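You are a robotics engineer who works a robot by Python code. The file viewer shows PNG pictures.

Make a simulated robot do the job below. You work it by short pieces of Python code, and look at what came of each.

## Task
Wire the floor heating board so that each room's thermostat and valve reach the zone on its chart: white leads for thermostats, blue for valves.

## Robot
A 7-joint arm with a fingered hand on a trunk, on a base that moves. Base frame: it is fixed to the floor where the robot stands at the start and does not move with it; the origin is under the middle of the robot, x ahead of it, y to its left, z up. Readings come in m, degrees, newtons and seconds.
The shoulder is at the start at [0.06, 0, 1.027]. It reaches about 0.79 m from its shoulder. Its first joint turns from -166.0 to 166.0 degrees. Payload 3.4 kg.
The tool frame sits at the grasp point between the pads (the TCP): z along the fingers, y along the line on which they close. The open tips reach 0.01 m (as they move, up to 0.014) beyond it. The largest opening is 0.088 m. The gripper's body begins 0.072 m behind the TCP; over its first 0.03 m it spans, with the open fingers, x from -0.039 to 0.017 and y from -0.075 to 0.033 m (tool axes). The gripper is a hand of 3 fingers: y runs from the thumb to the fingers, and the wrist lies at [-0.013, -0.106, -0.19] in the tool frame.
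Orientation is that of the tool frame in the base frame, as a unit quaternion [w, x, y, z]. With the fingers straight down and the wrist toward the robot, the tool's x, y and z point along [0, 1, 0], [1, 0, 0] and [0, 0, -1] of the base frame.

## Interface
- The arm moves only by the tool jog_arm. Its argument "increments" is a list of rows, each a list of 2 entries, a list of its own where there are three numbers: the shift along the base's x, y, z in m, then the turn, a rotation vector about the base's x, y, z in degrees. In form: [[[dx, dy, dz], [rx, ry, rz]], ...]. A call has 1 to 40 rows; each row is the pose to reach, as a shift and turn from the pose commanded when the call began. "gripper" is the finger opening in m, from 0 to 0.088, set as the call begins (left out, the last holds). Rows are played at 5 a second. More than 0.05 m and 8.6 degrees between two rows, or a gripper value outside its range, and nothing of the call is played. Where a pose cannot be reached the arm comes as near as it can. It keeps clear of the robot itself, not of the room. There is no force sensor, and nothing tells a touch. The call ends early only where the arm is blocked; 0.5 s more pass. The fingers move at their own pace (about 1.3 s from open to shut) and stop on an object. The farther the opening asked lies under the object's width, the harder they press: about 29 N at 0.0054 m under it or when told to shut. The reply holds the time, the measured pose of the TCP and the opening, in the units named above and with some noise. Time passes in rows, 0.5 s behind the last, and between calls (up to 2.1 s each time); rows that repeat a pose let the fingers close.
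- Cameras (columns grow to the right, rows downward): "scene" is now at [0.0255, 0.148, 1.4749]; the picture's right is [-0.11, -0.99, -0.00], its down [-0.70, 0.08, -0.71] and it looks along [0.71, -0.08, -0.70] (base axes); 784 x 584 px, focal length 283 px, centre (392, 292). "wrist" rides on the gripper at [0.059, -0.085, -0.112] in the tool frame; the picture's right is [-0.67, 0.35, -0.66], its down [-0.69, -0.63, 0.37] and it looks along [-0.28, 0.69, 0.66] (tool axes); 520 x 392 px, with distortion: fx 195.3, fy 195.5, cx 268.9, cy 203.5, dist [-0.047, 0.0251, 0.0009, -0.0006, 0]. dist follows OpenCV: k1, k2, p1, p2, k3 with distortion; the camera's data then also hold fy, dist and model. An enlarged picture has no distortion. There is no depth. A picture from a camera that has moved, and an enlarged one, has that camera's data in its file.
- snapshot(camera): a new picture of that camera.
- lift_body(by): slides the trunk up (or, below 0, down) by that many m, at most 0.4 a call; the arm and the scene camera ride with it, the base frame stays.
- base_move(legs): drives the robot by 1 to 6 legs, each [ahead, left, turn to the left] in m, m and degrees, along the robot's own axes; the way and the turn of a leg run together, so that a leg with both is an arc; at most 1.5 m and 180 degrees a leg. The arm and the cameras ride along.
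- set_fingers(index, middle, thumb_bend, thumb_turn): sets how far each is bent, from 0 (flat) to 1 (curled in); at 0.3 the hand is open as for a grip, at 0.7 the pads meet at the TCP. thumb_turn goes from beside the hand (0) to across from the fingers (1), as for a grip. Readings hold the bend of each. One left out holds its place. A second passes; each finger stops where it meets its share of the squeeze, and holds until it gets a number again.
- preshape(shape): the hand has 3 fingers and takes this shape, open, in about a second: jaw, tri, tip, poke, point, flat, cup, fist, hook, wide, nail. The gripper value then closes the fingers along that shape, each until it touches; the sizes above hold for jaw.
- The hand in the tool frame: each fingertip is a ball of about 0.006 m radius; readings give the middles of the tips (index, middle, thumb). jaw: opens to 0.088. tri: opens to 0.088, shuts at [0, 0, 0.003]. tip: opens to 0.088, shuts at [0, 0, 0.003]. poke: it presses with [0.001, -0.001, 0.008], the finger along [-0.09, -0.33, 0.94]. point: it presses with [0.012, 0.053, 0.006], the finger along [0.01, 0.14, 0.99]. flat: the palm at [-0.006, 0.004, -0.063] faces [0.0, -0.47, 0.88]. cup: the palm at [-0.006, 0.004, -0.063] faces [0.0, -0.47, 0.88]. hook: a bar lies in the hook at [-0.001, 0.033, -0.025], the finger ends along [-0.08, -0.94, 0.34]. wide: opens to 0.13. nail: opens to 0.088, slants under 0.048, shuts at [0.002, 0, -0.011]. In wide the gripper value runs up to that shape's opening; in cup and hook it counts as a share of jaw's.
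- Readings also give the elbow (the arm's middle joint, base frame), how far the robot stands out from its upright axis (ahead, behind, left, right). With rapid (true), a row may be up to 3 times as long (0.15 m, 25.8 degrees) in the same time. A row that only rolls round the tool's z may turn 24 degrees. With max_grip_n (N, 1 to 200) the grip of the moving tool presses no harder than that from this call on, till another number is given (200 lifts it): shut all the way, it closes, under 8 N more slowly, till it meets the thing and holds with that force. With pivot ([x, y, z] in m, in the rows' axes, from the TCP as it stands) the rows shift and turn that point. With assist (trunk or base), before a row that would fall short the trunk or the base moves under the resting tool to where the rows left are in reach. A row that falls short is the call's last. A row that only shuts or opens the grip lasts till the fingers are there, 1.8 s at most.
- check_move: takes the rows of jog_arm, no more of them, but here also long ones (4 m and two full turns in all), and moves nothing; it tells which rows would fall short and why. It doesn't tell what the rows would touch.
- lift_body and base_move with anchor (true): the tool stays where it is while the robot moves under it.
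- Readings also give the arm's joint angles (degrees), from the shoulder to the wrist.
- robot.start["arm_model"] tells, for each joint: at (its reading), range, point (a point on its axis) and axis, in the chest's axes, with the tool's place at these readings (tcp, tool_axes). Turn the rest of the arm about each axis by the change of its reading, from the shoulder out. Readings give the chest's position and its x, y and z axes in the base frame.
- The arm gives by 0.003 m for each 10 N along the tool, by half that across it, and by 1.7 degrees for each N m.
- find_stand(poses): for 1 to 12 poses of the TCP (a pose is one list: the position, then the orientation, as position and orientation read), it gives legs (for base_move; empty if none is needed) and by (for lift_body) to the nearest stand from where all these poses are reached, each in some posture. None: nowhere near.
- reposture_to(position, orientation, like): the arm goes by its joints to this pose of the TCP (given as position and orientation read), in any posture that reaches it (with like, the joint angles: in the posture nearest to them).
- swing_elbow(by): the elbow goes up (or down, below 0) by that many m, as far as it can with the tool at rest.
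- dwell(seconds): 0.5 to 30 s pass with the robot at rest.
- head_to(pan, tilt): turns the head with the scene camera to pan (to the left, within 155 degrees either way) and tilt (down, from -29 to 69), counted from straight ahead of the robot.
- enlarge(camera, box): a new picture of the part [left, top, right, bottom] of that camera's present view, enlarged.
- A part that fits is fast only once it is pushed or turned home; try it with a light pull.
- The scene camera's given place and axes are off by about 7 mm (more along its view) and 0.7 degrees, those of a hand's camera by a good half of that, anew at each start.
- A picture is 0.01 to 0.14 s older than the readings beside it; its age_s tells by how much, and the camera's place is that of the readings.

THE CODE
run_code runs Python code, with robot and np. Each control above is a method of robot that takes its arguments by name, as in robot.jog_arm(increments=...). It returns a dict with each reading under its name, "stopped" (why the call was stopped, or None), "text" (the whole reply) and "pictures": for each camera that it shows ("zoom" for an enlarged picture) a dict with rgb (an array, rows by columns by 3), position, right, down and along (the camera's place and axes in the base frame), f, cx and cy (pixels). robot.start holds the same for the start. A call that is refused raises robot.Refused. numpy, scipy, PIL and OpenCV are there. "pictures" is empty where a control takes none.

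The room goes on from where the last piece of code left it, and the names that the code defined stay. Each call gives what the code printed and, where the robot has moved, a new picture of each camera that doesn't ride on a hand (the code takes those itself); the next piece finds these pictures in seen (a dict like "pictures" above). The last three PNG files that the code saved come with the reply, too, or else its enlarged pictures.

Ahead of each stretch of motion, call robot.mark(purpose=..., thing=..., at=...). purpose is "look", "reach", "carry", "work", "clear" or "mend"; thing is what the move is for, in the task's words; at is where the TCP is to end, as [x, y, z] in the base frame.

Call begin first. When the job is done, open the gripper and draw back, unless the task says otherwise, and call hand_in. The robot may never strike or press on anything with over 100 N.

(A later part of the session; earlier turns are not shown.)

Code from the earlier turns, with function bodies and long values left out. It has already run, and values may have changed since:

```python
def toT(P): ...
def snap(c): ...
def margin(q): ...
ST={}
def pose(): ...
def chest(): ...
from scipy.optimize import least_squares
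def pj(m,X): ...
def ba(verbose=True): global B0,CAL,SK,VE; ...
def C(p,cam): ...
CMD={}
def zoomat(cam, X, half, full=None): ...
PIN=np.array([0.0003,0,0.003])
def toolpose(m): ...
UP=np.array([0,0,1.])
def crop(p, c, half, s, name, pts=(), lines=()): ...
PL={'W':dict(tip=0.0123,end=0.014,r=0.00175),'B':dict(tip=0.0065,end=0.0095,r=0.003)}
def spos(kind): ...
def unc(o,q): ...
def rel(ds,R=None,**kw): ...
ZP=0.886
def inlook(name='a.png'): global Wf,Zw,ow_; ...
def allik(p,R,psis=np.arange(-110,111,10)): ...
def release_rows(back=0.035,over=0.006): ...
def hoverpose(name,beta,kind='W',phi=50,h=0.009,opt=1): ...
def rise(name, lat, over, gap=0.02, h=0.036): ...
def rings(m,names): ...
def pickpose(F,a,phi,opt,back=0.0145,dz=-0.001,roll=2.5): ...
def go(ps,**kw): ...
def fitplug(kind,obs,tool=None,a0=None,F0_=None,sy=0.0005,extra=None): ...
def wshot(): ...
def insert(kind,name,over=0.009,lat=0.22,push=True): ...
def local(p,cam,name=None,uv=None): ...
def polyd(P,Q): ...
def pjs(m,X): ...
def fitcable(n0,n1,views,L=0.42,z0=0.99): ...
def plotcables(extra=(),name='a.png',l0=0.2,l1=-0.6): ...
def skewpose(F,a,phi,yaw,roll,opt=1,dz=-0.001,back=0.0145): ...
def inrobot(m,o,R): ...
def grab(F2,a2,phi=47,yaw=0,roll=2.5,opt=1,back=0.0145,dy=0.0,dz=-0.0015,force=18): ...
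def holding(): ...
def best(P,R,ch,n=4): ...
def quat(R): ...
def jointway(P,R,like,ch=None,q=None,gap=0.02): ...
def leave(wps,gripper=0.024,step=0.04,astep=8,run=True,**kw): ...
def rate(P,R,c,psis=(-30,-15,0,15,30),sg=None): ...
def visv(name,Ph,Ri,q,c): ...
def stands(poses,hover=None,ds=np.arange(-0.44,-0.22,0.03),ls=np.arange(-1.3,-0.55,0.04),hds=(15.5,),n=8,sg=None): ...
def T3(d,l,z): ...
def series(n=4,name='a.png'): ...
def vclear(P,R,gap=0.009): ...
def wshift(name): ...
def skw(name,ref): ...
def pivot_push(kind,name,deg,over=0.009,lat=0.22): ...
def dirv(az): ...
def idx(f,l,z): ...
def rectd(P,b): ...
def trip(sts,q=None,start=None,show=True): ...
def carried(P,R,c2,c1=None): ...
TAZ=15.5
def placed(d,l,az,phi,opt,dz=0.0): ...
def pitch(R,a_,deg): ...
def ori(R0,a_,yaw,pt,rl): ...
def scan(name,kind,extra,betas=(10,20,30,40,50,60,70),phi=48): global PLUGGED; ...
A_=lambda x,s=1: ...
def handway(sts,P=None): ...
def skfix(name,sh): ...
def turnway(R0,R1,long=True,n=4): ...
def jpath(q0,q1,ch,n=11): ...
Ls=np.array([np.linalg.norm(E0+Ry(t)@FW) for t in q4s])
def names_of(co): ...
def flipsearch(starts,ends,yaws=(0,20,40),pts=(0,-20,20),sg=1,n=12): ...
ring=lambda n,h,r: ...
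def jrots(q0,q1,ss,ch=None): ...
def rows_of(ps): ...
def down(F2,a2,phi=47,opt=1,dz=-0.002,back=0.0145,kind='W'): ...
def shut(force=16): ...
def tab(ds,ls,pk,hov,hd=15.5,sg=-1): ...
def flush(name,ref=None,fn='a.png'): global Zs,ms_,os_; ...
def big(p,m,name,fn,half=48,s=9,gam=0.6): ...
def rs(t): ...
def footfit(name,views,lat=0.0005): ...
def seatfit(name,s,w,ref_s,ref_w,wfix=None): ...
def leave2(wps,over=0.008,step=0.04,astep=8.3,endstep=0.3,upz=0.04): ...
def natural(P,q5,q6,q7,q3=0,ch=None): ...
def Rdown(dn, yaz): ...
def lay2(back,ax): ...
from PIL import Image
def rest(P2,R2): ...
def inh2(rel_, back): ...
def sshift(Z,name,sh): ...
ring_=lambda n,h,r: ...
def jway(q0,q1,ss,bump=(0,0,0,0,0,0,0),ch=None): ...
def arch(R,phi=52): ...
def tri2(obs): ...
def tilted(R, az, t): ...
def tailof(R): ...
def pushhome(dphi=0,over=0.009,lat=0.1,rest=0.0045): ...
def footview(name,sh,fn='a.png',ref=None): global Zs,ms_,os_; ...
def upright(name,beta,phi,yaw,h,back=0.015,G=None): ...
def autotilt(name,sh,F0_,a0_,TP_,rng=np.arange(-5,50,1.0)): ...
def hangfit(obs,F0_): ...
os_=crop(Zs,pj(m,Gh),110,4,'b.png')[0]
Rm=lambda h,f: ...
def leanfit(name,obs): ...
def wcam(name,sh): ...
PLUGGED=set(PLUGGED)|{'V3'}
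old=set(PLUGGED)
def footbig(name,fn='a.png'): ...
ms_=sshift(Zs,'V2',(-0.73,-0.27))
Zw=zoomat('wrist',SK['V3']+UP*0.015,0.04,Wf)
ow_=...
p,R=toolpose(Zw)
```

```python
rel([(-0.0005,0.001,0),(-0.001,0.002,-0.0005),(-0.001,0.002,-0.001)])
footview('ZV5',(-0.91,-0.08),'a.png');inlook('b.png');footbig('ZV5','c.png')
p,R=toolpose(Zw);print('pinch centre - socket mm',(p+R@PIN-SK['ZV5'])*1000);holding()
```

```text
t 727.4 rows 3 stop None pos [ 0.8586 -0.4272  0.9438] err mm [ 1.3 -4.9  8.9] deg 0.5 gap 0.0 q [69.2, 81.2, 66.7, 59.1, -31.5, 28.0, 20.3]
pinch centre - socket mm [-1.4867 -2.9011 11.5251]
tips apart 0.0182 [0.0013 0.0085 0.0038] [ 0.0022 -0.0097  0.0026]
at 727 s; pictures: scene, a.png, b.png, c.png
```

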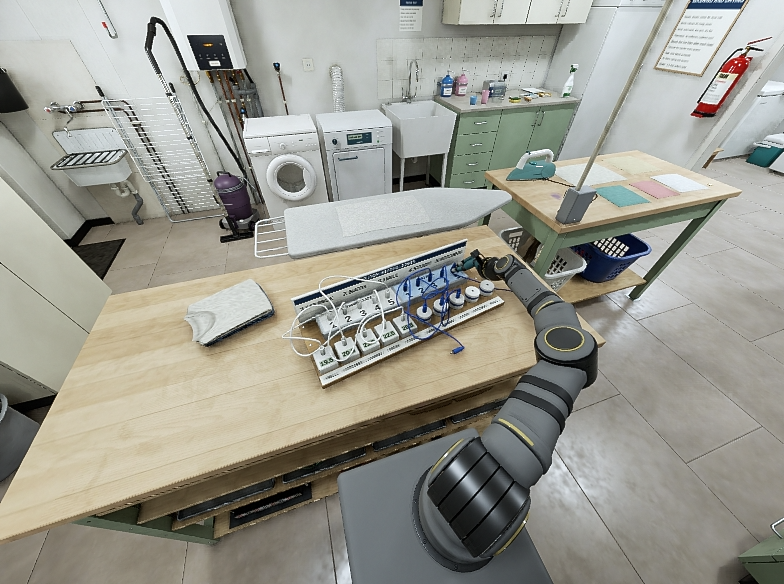

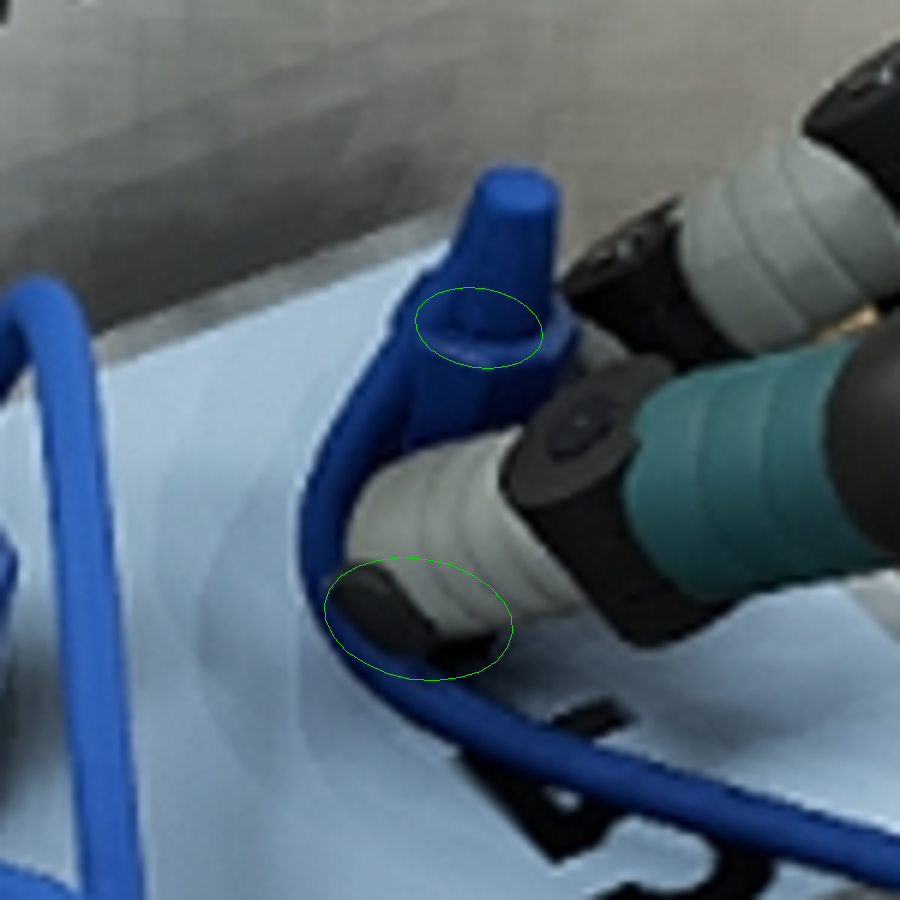

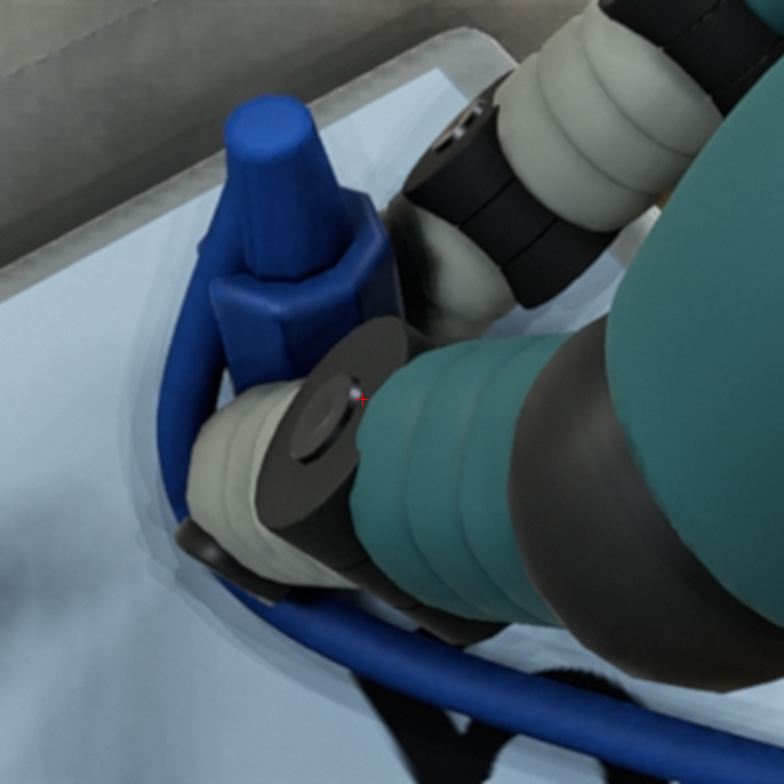

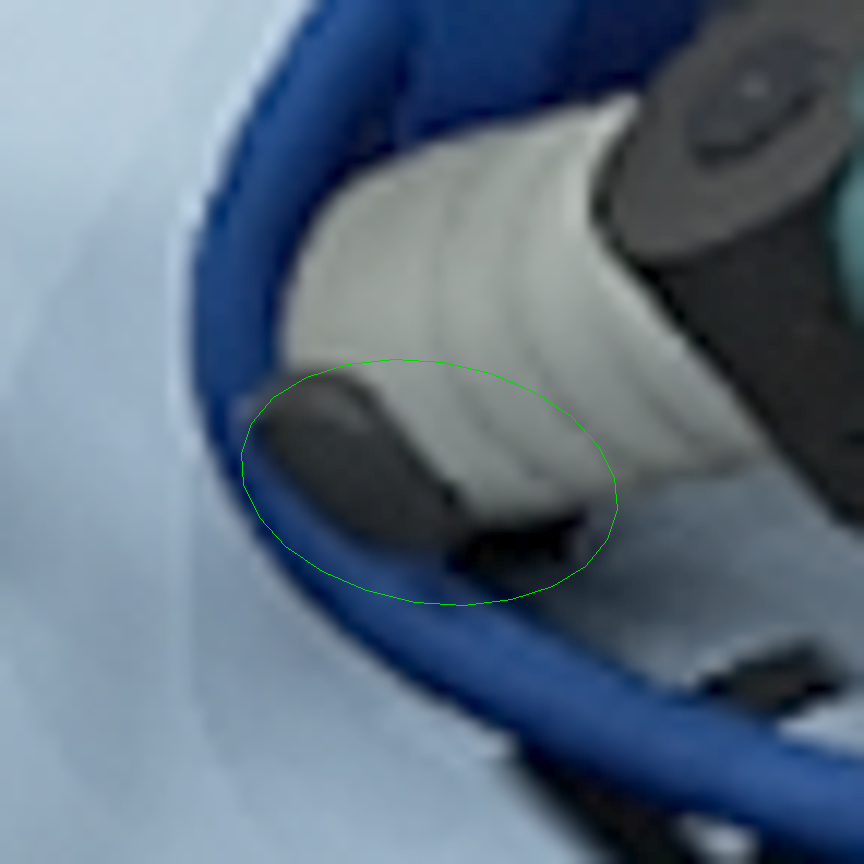

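```python
rows,last=release_rows(back=0.035,over=0.009)
robot.mark(purpose='clear',thing='blue lead plug in zone 5 valve socket',at=[float(v) for v in last[0]])
ps=rows+[(last[0]+UP*0.004,last[1])]
go(ps,gripper=0.022)
footview('ZV5',(-0.91,-0.08),'a.png');footbig('ZV5','c.png')
Wf=snap('wrist');Zw=zoomat('wrist',SK['ZV5']+UP*0.015,0.035,Wf);mw=wcam('ZV5',(-1.3,0.1));ow_=crop(Zw,(260,196),196,2,'b.png',pts=[pj(mw,SK['ZV5'])])[0]
```

```text
t 728.9 rows 5 stop None pos [ 0.8476 -0.4485  0.9699] err mm [ 0.1  0.3 -0.8] deg 0.3 gap 0.025 q [72.6, 77.8, 67.9, 60.2, -30.0, 32.2, 19.8]
at 729 s; pictures: scene, a.png, c.png, b.png
```

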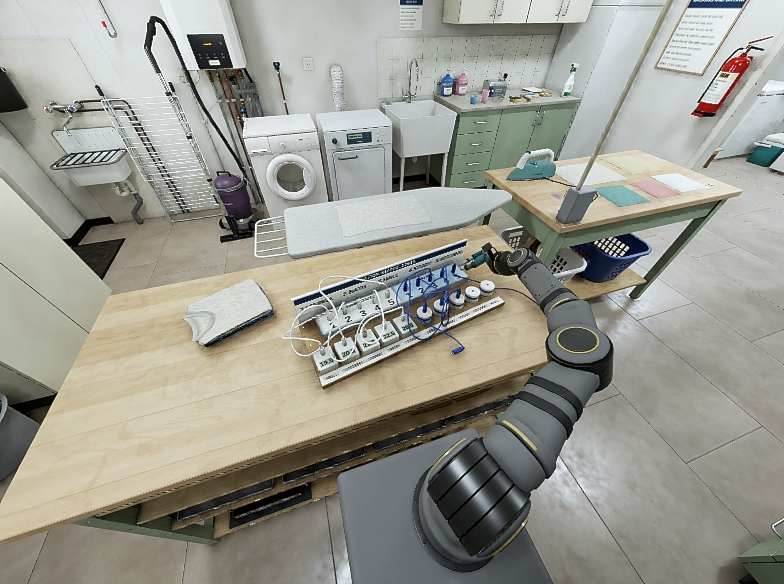

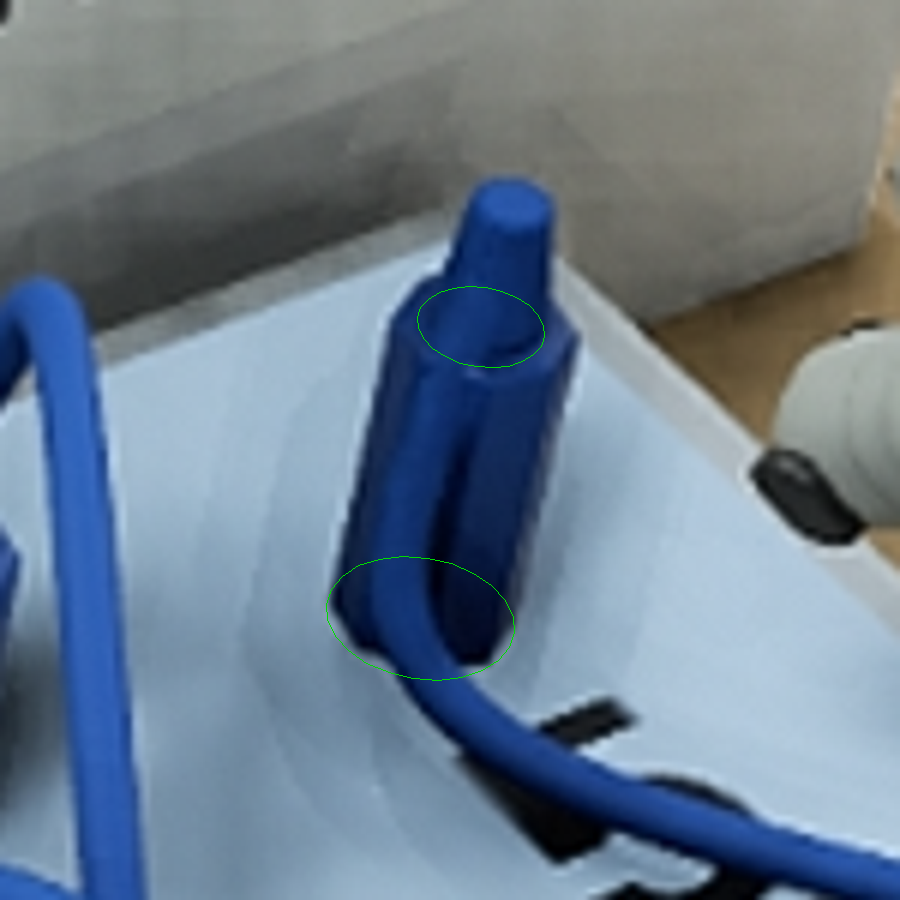

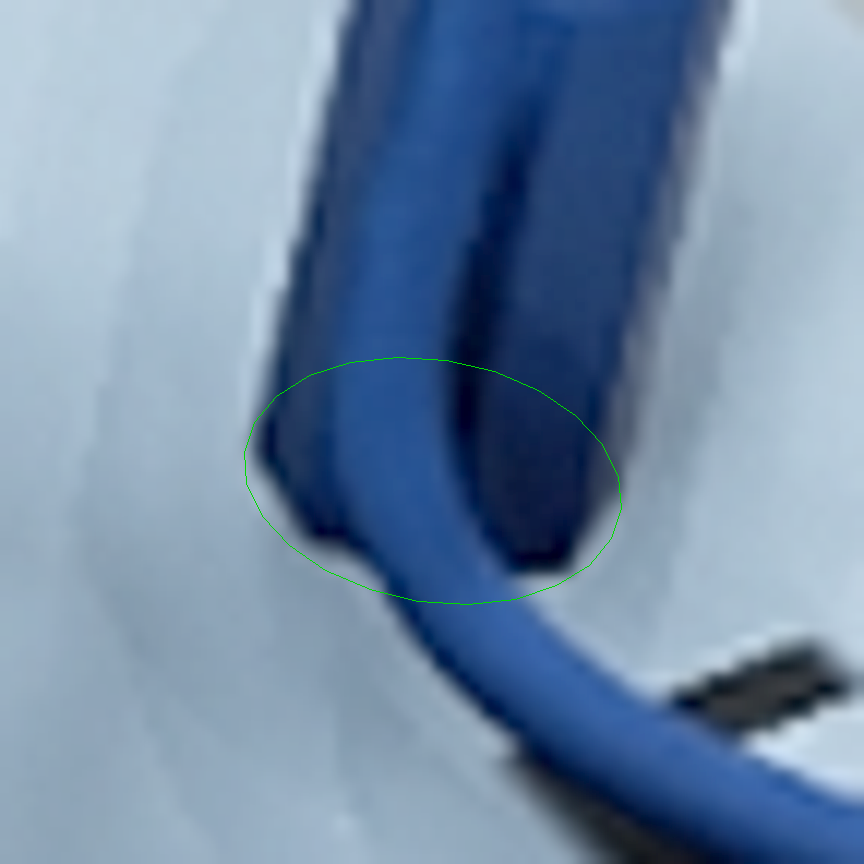

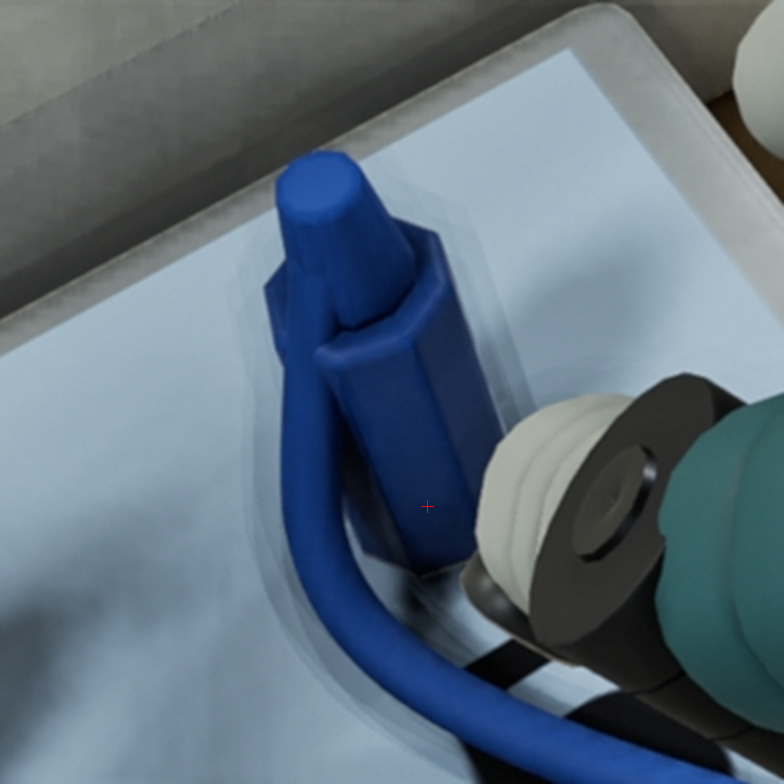

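```python
o2=footbig('ZV5','c.png')
def footfit2(name,views,lat=0.0005):
    bestf=None
    for ks in [(0,k) for k in range(-3,4)][:7 if len(views)>1 else 1]:
      for a0 in np.arange(0,6.28,0.785):
        def res(x):
            out=[x[2:4]/lat]
            for (m,o,qs),k0 in zip(views,ks):
                for k,q in enumerate(qs):
                    if q is None: continue
                    X=SK[name]+np.array([x[2]+0.0065*np.cos(x[1]+(k+k0)*np.pi/4),x[3]+0.0065*np.sin(x[1]+(k+k0)*np.pi/4),x[0]]);out.append((pj(m,X)-unc(o,q))*((X-m['position'])@m['along'])/m['f']/0.00015)
            return np.concatenate(out)
        f=least_squares(res,[0.001,a0,0,0],x_scale=[1e-3,.1,1e-3,1e-3])
        if bestf is None or f.cost<bestf.cost: bestf=f
    print(name,'foot mm %.2f'%(bestf.x[0]*1000),'lateral',np.round(bestf.x[2:]*1000,2),np.round(bestf.fun,1))
footfit2('ZV5',[(ms_,o2,[(258,440),(315,540),None,(565,568)])],lat=0.0002)
x=leanfit('ZV5',[(ms_,os_,'rel',(510,206),.0003),(ms_,os_,'back',(486,320),.0004),(mw,ow_,'rel',(321,185),.0002),(mw,ow_,'back',(354,288),.0003)])
Z2=zoomat('scene',(SK['ZV4']+SK['ZV5'])/2+UP*0.012,0.07);m2=sshift(Z2,'ZV5',(-0.91,-0.08))
crop(Z2,pj(m2,(SK['ZV4']+SK['ZV5'])/2+UP*0.012),150,3,'a.png',lines=[ring_(n,0,0.0065) for n in ('ZV4','ZV5')]+[ring_(n,0.0263,0.0043) for n in ('ZV4','ZV5')]);
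crop(Zw,pj(mw,SK['ZV5']),70,6,'b.png',lines=[[tuple(pj(mw,SK['ZV5']+0.0065*np.array([np.cos(t),np.sin(t),0]))) for t in np.linspace(0,6.283,40)]]);
```

```text
ZV5 foot mm 0.73 lateral [-0.07 -0.25] [-0.4 -1.2 -0.8  0.8 -2.2 -0.9  2.1  0. ]
face height mm -1.31 +- 0.39 top leans deg [ 4.3 -2.1] res [ 0.   0.   0.6  0.2 -0.1  1.2 -0.4 -0.3  0.  -0.6]
at 729 s; pictures: c.png, a.png, b.png
```

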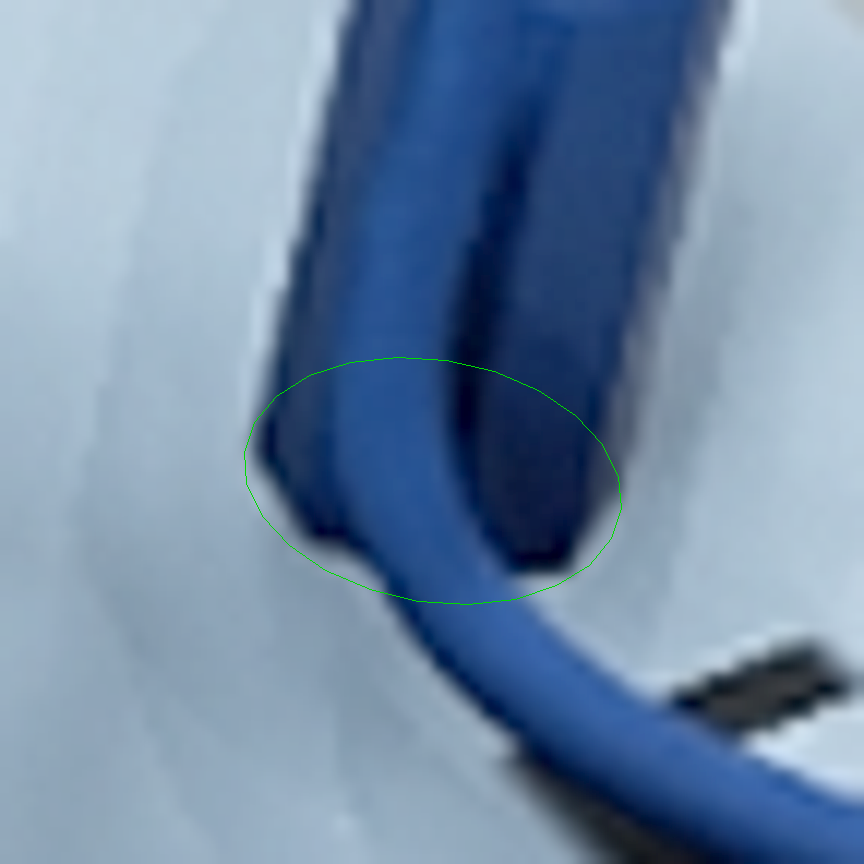

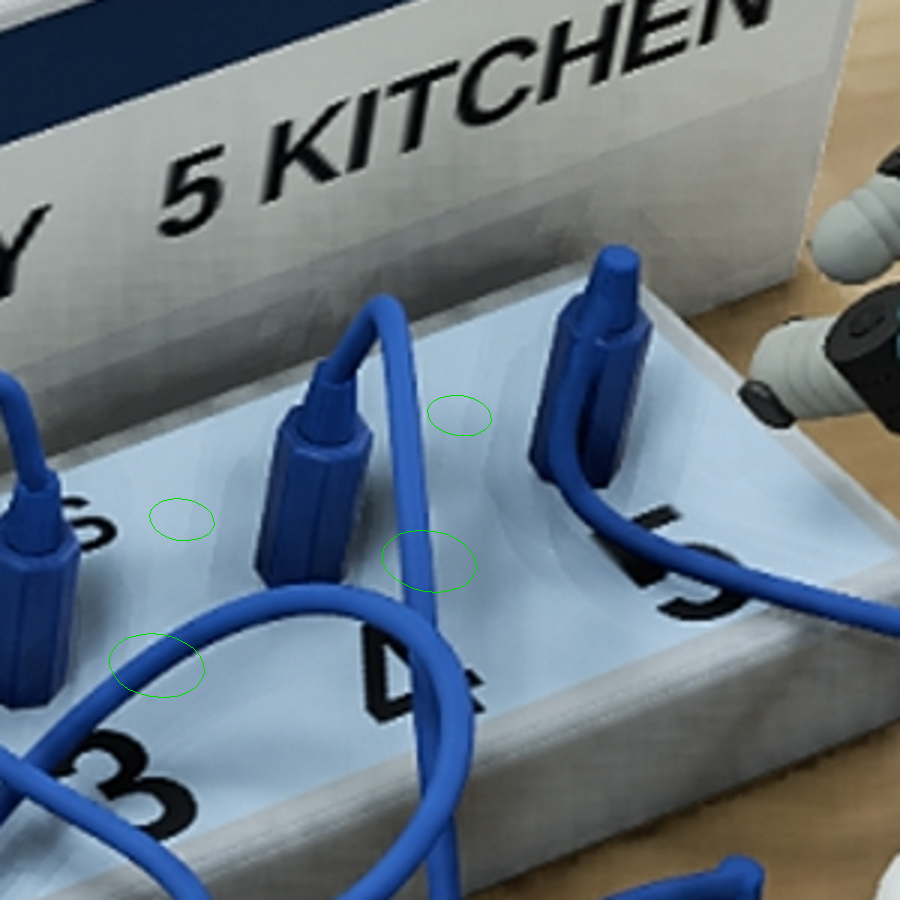

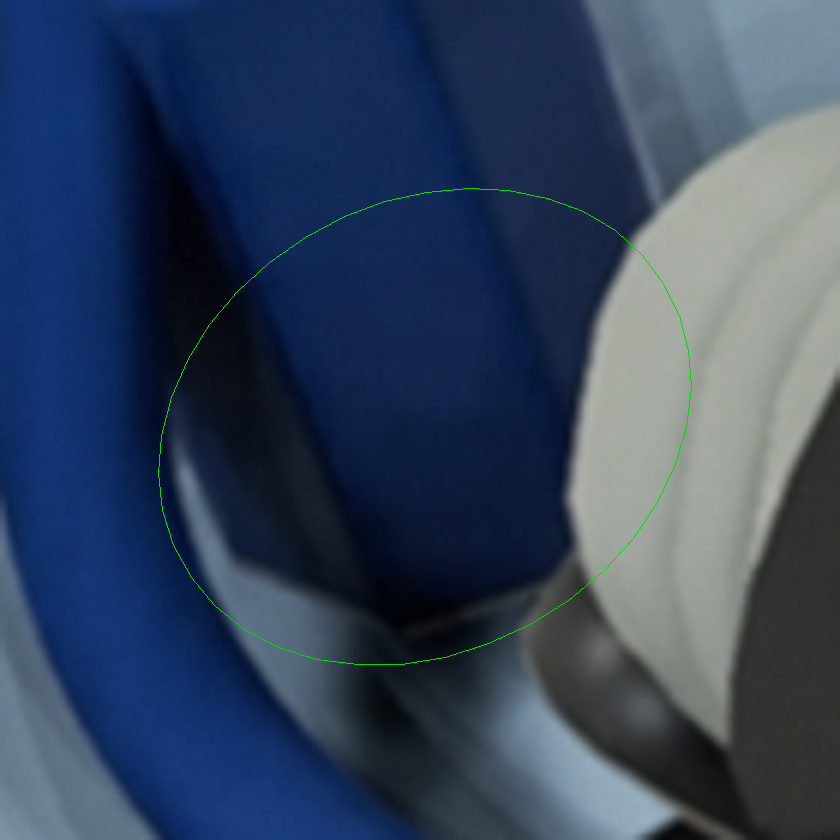

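```python
Z2=zoomat('scene',SK['ZV4']+UP*0.012,0.07);ms_=sshift(Z2,'ZV5',(-0.91,-0.08));Zs=Z2
ims=[];oo={}
for n in ('ZV3','ZV4','ZV5'):
    o,im=crop(Z2,pj(ms_,SK[n]+UP*0.016),64,7,None,lines=[ring_(n,0,0.0065),ring_(n,0.0263,0.0065),ring_(n,0.036,0.003)]);oo[n]=o
    im=Image.fromarray(np.clip((np.array(im)/255.)**0.7*255,0,255).astype(np.uint8)).crop((220,0,680,896));ims.append(im)
W=Image.new('RGB',(1380,896));[W.paste(im,(460*i,0)) for i,im in enumerate(ims)];W.save('a.png')
```

```text
at 729 s; pictures: a.png
```

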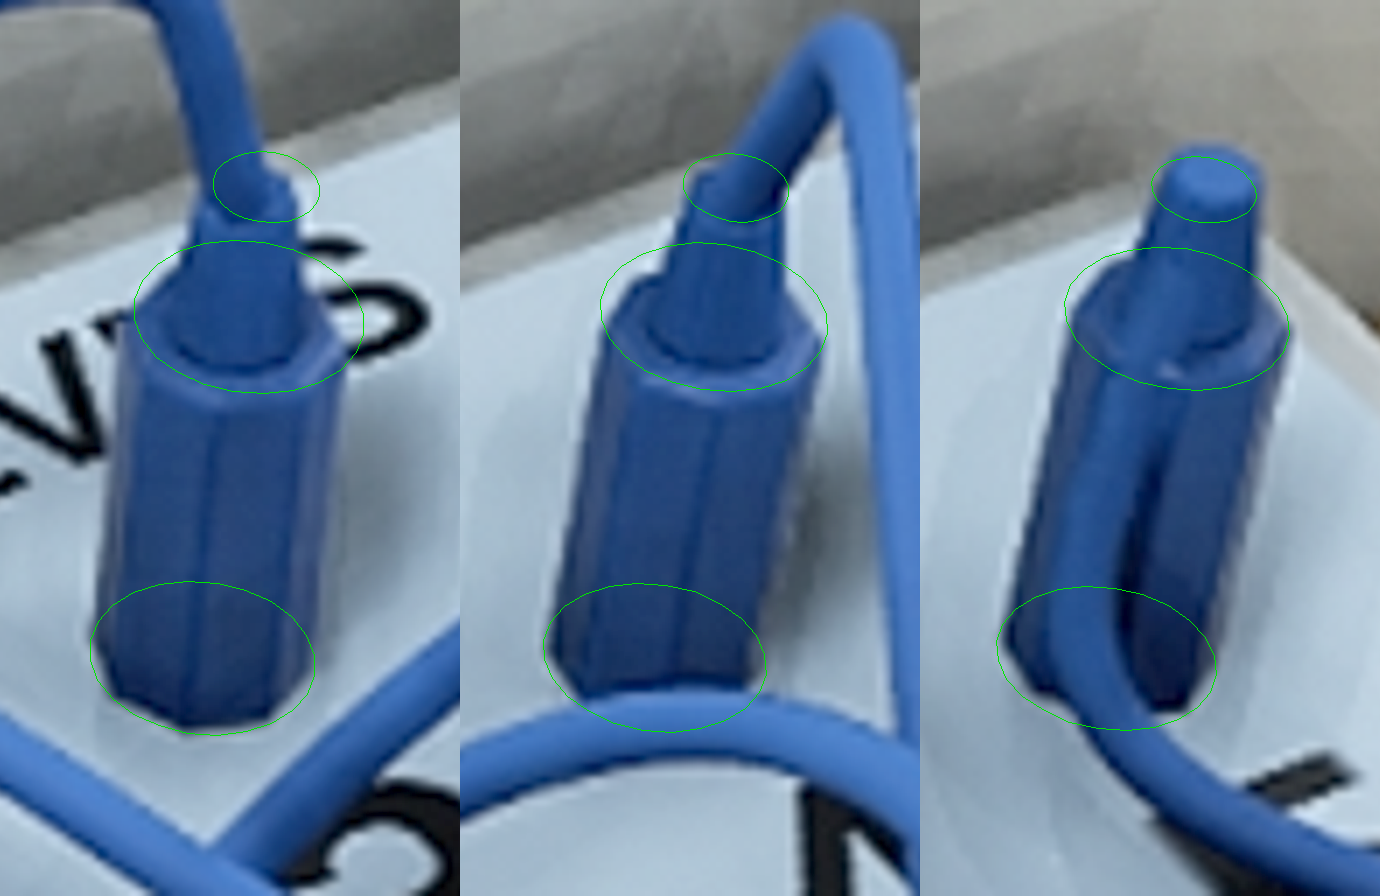

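```python
Zs=zoomat('scene',SK['ZV5'],0.05);ms_=sshift(Zs,'ZV5',(-0.91,-0.08))
Wf=snap('wrist');Zw=zoomat('wrist',SK['ZV5']+UP*0.004,0.035,Wf);mw=wcam('ZV5',(-1.3,0.1))
for m in(ms_,mw):
    v=m['position']-SK['ZV5'];print(v,np.linalg.norm(v),np.degrees(np.arctan2(v[2],np.hypot(v[0],v[1]))),np.degrees(np.arctan2(v[1],v[0])),m['f'])
def gam(im,g=0.7): return Image.fromarray(np.clip((np.array(im)/255.)**g*255,0,255).astype(np.uint8))
oA,im=crop(Zs,pj(ms_,SK['ZV5'])+np.array([25,-10]),75,8,None);gam(im).save('a.png')
oB,im=crop(Zw,(260,196),196,3,None);gam(im).save('b.png')
```

```text
[-0.7046  0.2329  0.6231] 0.9689862065780442 40.02138094640372 161.7105710670999 2265.9
[-0.1055 -0.0404  0.1649] 0.1999089963937111 55.58624276397419 -159.07380847526093 1396.9
at 729 s; pictures: a.png, b.png
```

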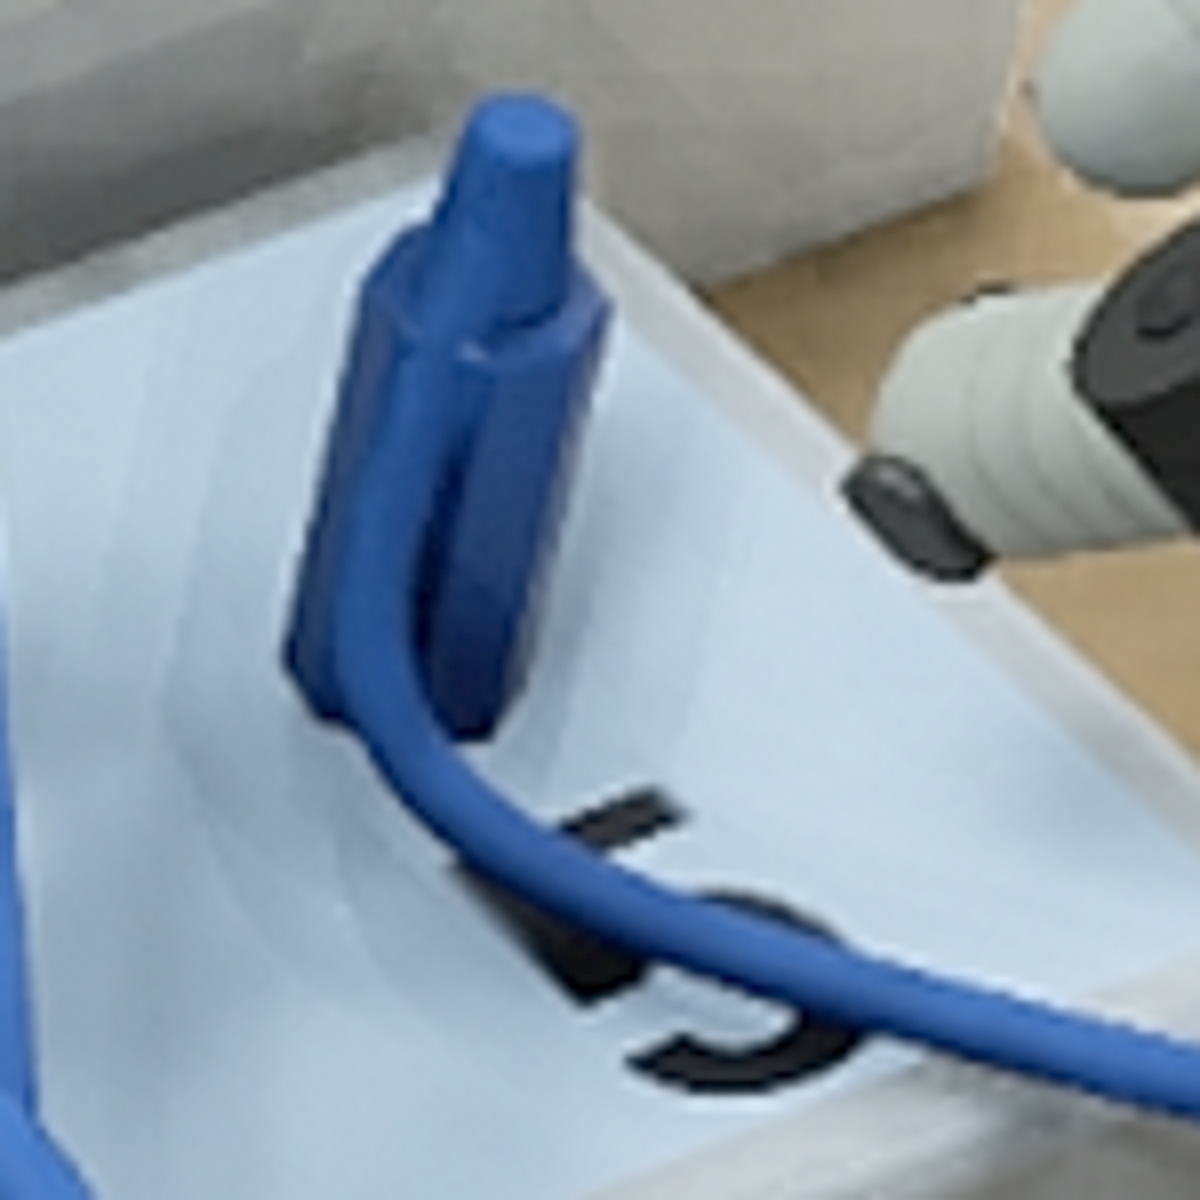

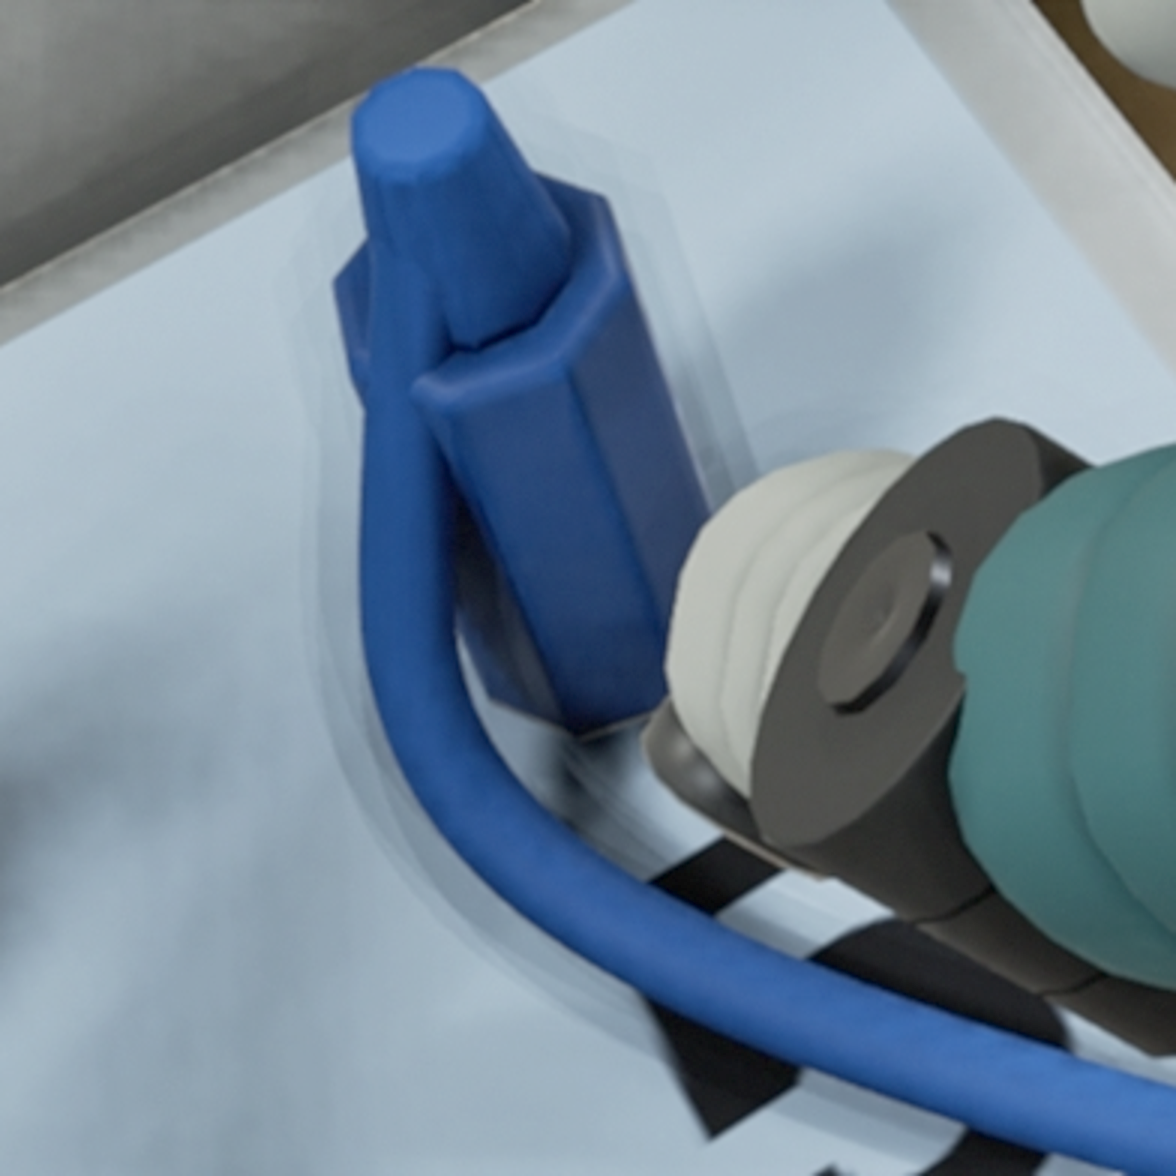

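```python
def rayd(m,q): 
    d=m['along']+m['right']*(q[0]-m['cx'])/m['f']+m['down']*(q[1]-m['cy'])/m['f'];return d/np.linalg.norm(d)
def onz(m,q,z):
    d=rayd(m,q);return m['position']+d*(z-m['position'][2])/d[2]
z0=SK['ZV5'][2]
rs=onz(ms_,unc(oA,(583,1008)),z0);rw=onz(mw,unc(oB,(710,1140)),z0);print('ref diff',(rw-rs)*1000)
rs2=onz(ms_,unc(oA,(683,1033)),z0);rw2=onz(mw,unc(oB,(832,1165)),z0);print('ref2 diff',(rw2-rs2)*1000)
for qs,qw,nm in (((490,741),(578,735),'foot'),((520,126),(420,118),'top')):
    best_=min(((np.linalg.norm(onz(ms_,unc(oA,qs),z0+h)-onz(mw,unc(oB,qw),z0+h)+(rw-rs)),h) for h in np.arange(-0.003,0.04,0.00005)))
    h=best_[1];print(nm,'h mm %.2f miss %.2f'%(h*1000,best_[0]*1000),(onz(ms_,unc(oA,qs),z0+h)-SK['ZV5'])*1000)
```

```text
ref diff [ 0.0557 -0.6612  0.    ]
ref2 diff [ 0.1785 -1.0101  0.    ]
foot h mm 5.15 miss 2.69 [-10.6893  -1.7955   5.15  ]
top h mm 35.45 miss 0.07 [ 2.1372 -0.9191 35.45  ]
at 729 s; pictures: none, as the robot has not moved
```

```python
for qs,qw,nm in (((322,718),(490,697),'foot'),):
    best_=min(((np.linalg.norm(onz(ms_,unc(oA,qs),z0+h)-onz(mw,unc(oB,qw),z0+h)+(rw-rs)),h) for h in np.arange(-0.003,0.04,0.00005)))
    h=best_[1];print(nm,'h mm %.2f miss %.2f'%(h*1000,best_[0]*1000),(onz(ms_,unc(oA,qs),z0+h)-SK['ZV5'])*1000)
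Z3=zoomat('scene',T3(0.2,-1.22,0.9),0.26);Image.fromarray(Z3['rgb']).save('a.png')
Image.fromarray(Wf['rgb']).resize((1040,784)).save('b.png')
```

```text
foot h mm 0.60 miss 0.39 [-3.4993  4.8664  0.6   ]
at 729 s; pictures: a.png, b.png
```

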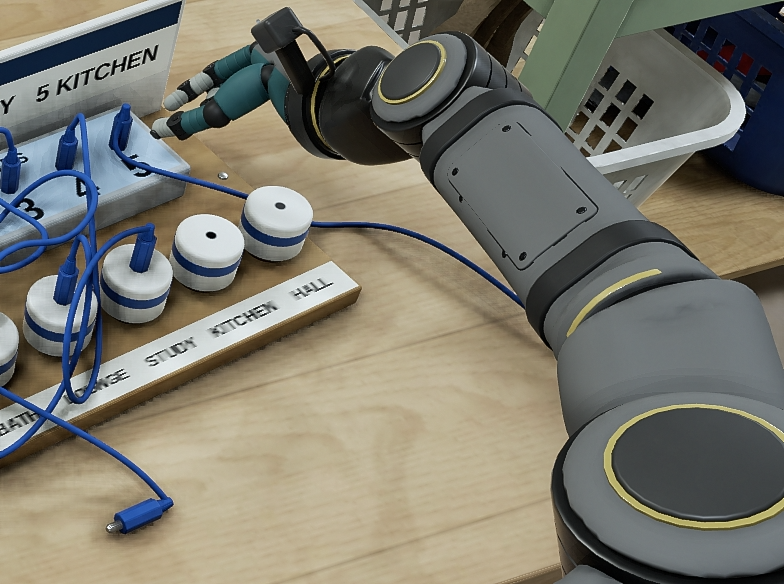

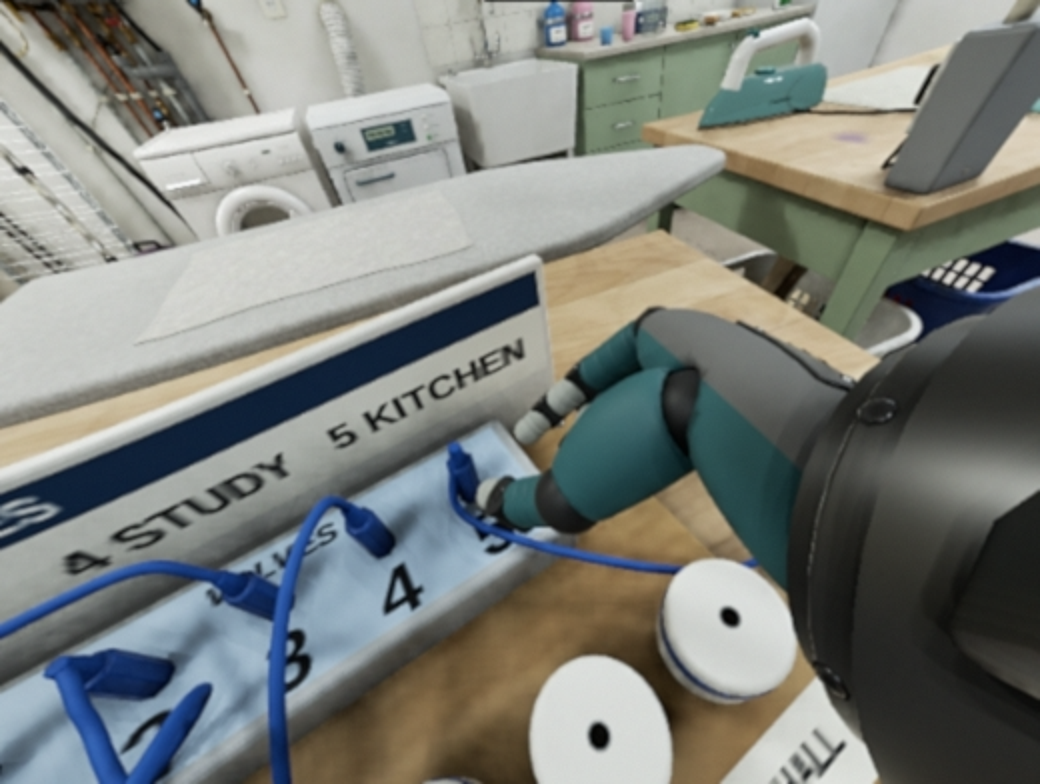

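```python
PLUGGED.add('ZV5');old.add('ZV5') if isinstance(old,set) else None
print(sorted(old))
m=C(Z3,'scene')
def onz(m,u,v,z):
    d=m['along']+m['right']*(u-m['cx'])/m['f']+m['down']*(v-m['cy'])/m['f'];return m['position']+d*(z-m['position'][2])/d[2]
pts=[(118,150,0.935),(150,168,0.932),(190,180,0.925),(245,197,0.905),(315,225,0.893),(380,226,0.884),(430,241,0.883),(480,270,0.883),(521,303,0.883)]
P=[onz(m,u,v,z) for u,v,z in pts]
for p in P: print(np.round(toT(p),3))
print('len',sum(np.linalg.norm(b-a_) for a_,b in zip(P,P[1:])))
try: print(Ls)
except Exception as e: print(e)
```

```text
['T1', 'T2', 'T3', 'T4', 'T5', 'V1', 'V2', 'V3', 'ZT1', 'ZT2', 'ZT3', 'ZT4', 'ZT5', 'ZV1', 'ZV2', 'ZV3', 'ZV4', 'ZV5']
[ 0.351 -1.087]
[ 0.33  -1.102]
[ 0.317 -1.128]
[ 0.308 -1.171]
[ 0.278 -1.212]
[ 0.27  -1.264]
[ 0.247 -1.29 ]
[ 0.212 -1.306]
[ 0.178 -1.313]
len 0.31740242726607376
[0.575  0.575  0.575  0.5749 0.5749 0.5748 0.5748 0.5747 0.5746 0.5746 0.5745 0.5744 0.5743 0.5742 0.5741 0.574  0.5739 0.5738 0.5737 0.5736 0.5735 0.5733
 0.5732 0.5731 0.5729 0.5728 0.5726 0.5725 0.5723 0.5722 0.572  0.5718 0.5716 0.5715 0.5713 0.5711 0.5709 0.5707 0.5705 0.5703 0.57   0.5698 0.5696 0.5694
 0.5691 0.5689 0.5686 0.5684 0.5681 0.5679 0.5676 0.5674 0.5671 0.5668 0.5665 0.5662 0.5659 0.5657 0.5654 0.565  0.5647 0.5644 0.5641 0.5638 0.5635 0.5631
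 0.5628 0.5625 0.5621 0.5618 0.5614 0.561  0.5607 0.5603 0.5599 0.5596 0.5592 0.5588 0.5584 0.558  0.5576 0.5572 0.5568 0.5564 0.556  0.5555 0.5551 0.5547
 0.5542 0.5538 0.5534 0.5529 0.5525 0.552  0.5515 0.5511 0.5506 0.5501 0.5496 0.5491 0.5487 0.5482 0.5477 0.5472 0.5467 0.5461 0.5456 0.5451 0.5446 0.544
 0.5435 0.543  0.5424 0.5419 0.5413 0.5408 0.5402 0.5396 0.5391 0.5385 0.5379 0.5373 0.5368 0.5362 0.5356 0.535  0.5344 0.5338 0.5331 0.5325 0.5319 0.5313
 0.5306 0.53   0.5294 0.5287 0.5281 0.5274 0.5268 0.5261 0.5254 0.5248 0.5241 0.5234 0.5227 0.5221 0.5214 0.5207 0.52   0.5193 0.5186 0.5179 0.5171 0.5164
 0.5157 0.515  0.5142 0.5135 0.5128 0.512  0.5113 0.5105 0.5097 0.509  0.5082 0.5075 0.5067 0.5059 0.5051 0.5043 0.5035 0.5027 0.5019 0.5011 0.5003 0.4995
 0.4987 0.4979 0.4971 0.4962 0.4954 0.4946 0.4937 0.4929 0.492  0.4912 0.4903 0.4895 0.4886 0.4878 0.4869 0.486  0.4851 0.4842 0.4834 0.4825 0.4816 0.4807
 0.4798 0.4789 0.478  0.477  0.4761 0.4752 0.4743 0.4734 0.4724 0.4715 0.4705 0.4696 0.4687 0.4677 0.4667 0.4658 0.4648 0.4639 0.4629 0.4619 0.4609 0.46
 0.459  0.458  0.457  0.456  0.455  0.454  0.453  0.452  0.451  0.4499 0.4489 0.4479 0.4469 0.4458 0.4448 0.4437 0.4427 0.4417 0.4406 0.4396 0.4385 0.4374
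 0.4364 0.4353 0.4342 0.4332 0.4321 0.431  0.4299 0.4288 0.4277 0.4266 0.4255 0.4244 0.4233 0.4222 0.4211 0.42   0.4189 0.4177 0.4166 0.4155 0.4144 0.4132
 0.4121 0.4109 0.4098 0.4086 0.4075 0.4063 0.4052 0.404  0.4028 0.4017 0.4005 0.3993 0.3982 0.397  0.3958 0.3946 0.3934 0.3922 0.391  0.3898 0.3886 0.3874
 0.3862 0.385  0.3838 0.3826 0.3813 0.3801 0.3789 0.3776 0.3764 0.3752 0.3739 0.3727 0.3714 0.3702 0.369  0.3677 0.3664 0.3652 0.3639 0.3627 0.3614 0.3601
 0.3588 0.3576 0.3563 0.355  0.3537 0.3524 0.3511 0.3498 0.3485 0.3472 0.3459 0.3446 0.3433 0.342  0.3407 0.3394 0.3381 0.3368 0.3354 0.3341 0.3328 0.3315
 0.3301 0.3288 0.3275 0.3261 0.3248 0.3234 0.3221 0.3207 0.3194 0.318  0.3167 0.3153 0.3139 0.3126 0.3112 0.3098 0.3085 0.3071 0.3057 0.3043 0.303  0.3016
 0.3002 0.2988 0.2974 0.296  0.2946 0.2932 0.2918 0.2904 0.289  0.2876 0.2862 0.2848 0.2834 0.282  0.2806 0.2792 0.2777 0.2763 0.2749 0.2735 0.272  0.2706
 0.2692 0.2678 0.2663 0.2649 0.2635 0.262  0.2606 0.2591 0.2577 0.2562 0.2548 0.2533 0.2519 0.2504 0.249  0.2475 0.2461 0.2446 0.2431 0.2417 0.2402 0.2388
 0.2373 0.2358 0.2344 0.2329]
at 729 s; pictures: none, as the robot has not moved
```

```python
print([n for n in ('ray','proj','tri','onz') if n in globals()])
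ch=chest();q0=np.array(ST['joint angles']);print(q0,ch[0])
for az in (175,190,205,220,235):
    ap=dirv(TAZ+az);Fp=T3(0.125,-1.325,ZP)+0.036*ap
    for phi in (45,55):
        Pp,Rp=pickpose(Fp,ap,phi,1,back=0.0155,dz=-0.002)
        o,Cc=ch;s=allik(Cc.T@(Pp-o),Cc.T@Rp);s=[(round(margin(q).min()),psi,np.round(q)) for psi,q in s if q[1]>-10 and margin(q).min()>8]
        s.sort(key=lambda x:np.abs(x[2]-q0).max())
        print(az,phi,s[:2],'| best',max(s,key=lambda x:x[0]) if s else None)
for b in (20,35,50,65):
    Ph,Ri=hoverpose('V4',b,'B',50);print(b,[(round(m_),psi,np.round(q)) for m_,psi,q in best(Ph,Ri,ch,3)],rate(Ph,Ri,ch))
scan('V4','B',[]);scan('V5','B',['V4'])
```

```text
['ray', 'proj', 'tri', 'onz']
[ 72.6  77.8  67.9  60.2 -30.   32.2  19.8] [ 0.1688 -0.3203  1.1085]
175 45 [] | best None
175 55 [] | best None
190 45 [] | best None
190 55 [(34, np.int64(20), array([ 51.,  78.,  20.,  36., -77.,  67.,  53.])), (34, np.int64(30), array([ 54.,  79.,  30.,  36., -87.,  70.,  54.]))] | best (34, np.int64(20), array([ 51.,  78.,  20.,  36., -77.,  67.,  53.]))
205 45 [(47, np.int64(10), array([ 48.,  71.,  10.,  51., -81.,  57.,  52.])), (45, np.int64(20), array([ 53.,  73.,  21.,  51., -90.,  61.,  53.]))] | best (47, np.int64(10), array([ 48.,  71.,  10.,  51., -81.,  57.,  52.]))
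205 55 [(51, np.int64(20), array([ 57.,  67.,  22.,  58., -86.,  53.,  56.])), (52, np.int64(10), array([ 52.,  66.,  11.,  58., -77.,  48.,  55.]))] | best (53, np.int64(0), array([ 46.,  65.,   0.,  58., -67.,  44.,  53.]))
220 45 [(55, np.int64(10), array([ 52.,  63.,  11.,  68., -95.,  43.,  58.])), (56, np.int64(0), array([ 46.,  62.,   0.,  68., -87.,  38.,  59.]))] | best (56, np.int64(0), array([ 46.,  62.,   0.,  68., -87.,  38.,  59.]))
220 55 [(59, np.int64(10), array([ 56.,  59.,  12.,  70., -88.,  34.,  56.])), (57, np.int64(20), array([ 63.,  61.,  23.,  70., -96.,  39.,  56.]))] | best (59, np.int64(10), array([ 56.,  59.,  12.,  70., -88.,  34.,  56.]))
235 45 [(56, np.int64(-10), array([  41.,   58.,  -12.,   78., -108.,   19.,   77.])), (53, np.int64(0), array([  49.,   57.,    0.,   78., -111.,   25.,   72.]))] | best (61, np.int64(0), array([  49.,   57.,    0.,   78.,   69.,  -25., -108.]))
235 55 [(63, np.int64(0), array([ 52.,  55.,   0.,  77., -98.,  15.,  62.])), (61, np.int64(10), array([  60.,   56.,   12.,   77., -103.,   20.,   59.]))] | best (63, np.int64(0), array([ 52.,  55.,   0.,  77., -98.,  15.,  62.]))
20 [(42, np.int64(-40), array([  1.,  52., -55., 105., -52., -55., 128.])), (42, np.int64(-30), array([  8.,  45., -45., 105., -55., -49., 122.])), (42, np.int64(-20), array([ 18.,  40., -32., 105., 122.,  43., -64.]))] (np.float64(41.900055225178704), array([ 45.0857,  35.1378,   0.    , 105.0999, 118.0004,  30.2052, -75.698 ]))
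35 [(53, np.int64(-20), array([ 27.,  45., -29.,  94., 105.,  55., -59.])), (53, np.int64(-10), array([ 38.,  42., -15.,  94.,  99.,  48., -61.])), (53, np.int64(0), array([ 49.,  41.,   0.,  94.,  92.,  41., -62.]))] (np.float64(53.265775795475435), array([ 49.273 ,  41.4341,   0.    ,  93.7342,  92.2844,  41.4053, -61.672 ]))
50 [(66, np.int64(10), array([ 60.,  51.,  13.,  78.,  66.,  49., -52.])), (65, np.int64(20), array([ 68.,  53.,  25.,  78.,  55.,  44., -48.])), (61, np.int64(30), array([ 75.,  57.,  37.,  78.,  43.,  40., -42.]))] (np.float64(63.987567178954606), array([ 64.3437,  51.7624,  19.215 ,  77.9861,  60.8268,  46.8773, -49.9346]))
65 [(52, np.int64(30), array([ 68.,  66.,  33.,  56.,  34.,  61., -39.])), (51, np.int64(20), array([ 63.,  64.,  22.,  56.,  44.,  64., -43.])), (49, np.int64(40), array([ 72.,  69.,  43.,  56.,  22.,  59., -35.]))] (np.float64(47.66053399566938), array([ 60.31  ,  63.1379,  16.8479,  55.9373,  49.6348,  65.0895, -44.6399]))
V4 10 {'valves': (5.7, 'tip')}
V4 20 {'valves': (5.7, 'tip')}
V4 30 {'valves': (5.7, 'tip')}
V4 40 {'valves': (5.7, 'tip')}
V4 50 {'valves': (5.7, 'tip')}
V4 60 {'valves': (5.7, 'tip')}
V4 70 {'valves': (5.7, 'tip')}
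V5 10 {'valves': (5.7, 'tip')}
V5 20 {'valves': (5.7, 'tip')}
V5 30 {'valves': (5.7, 'tip')}
V5 40 {'valves': (5.7, 'tip')}
V5 50 {'valves': (5.7, 'tip')}
V5 60 {'valves': (5.7, 'tip')}
V5 70 {'valves': (5.7, 'tip')}
at 729 s; pictures: none, as the robot has not moved
```

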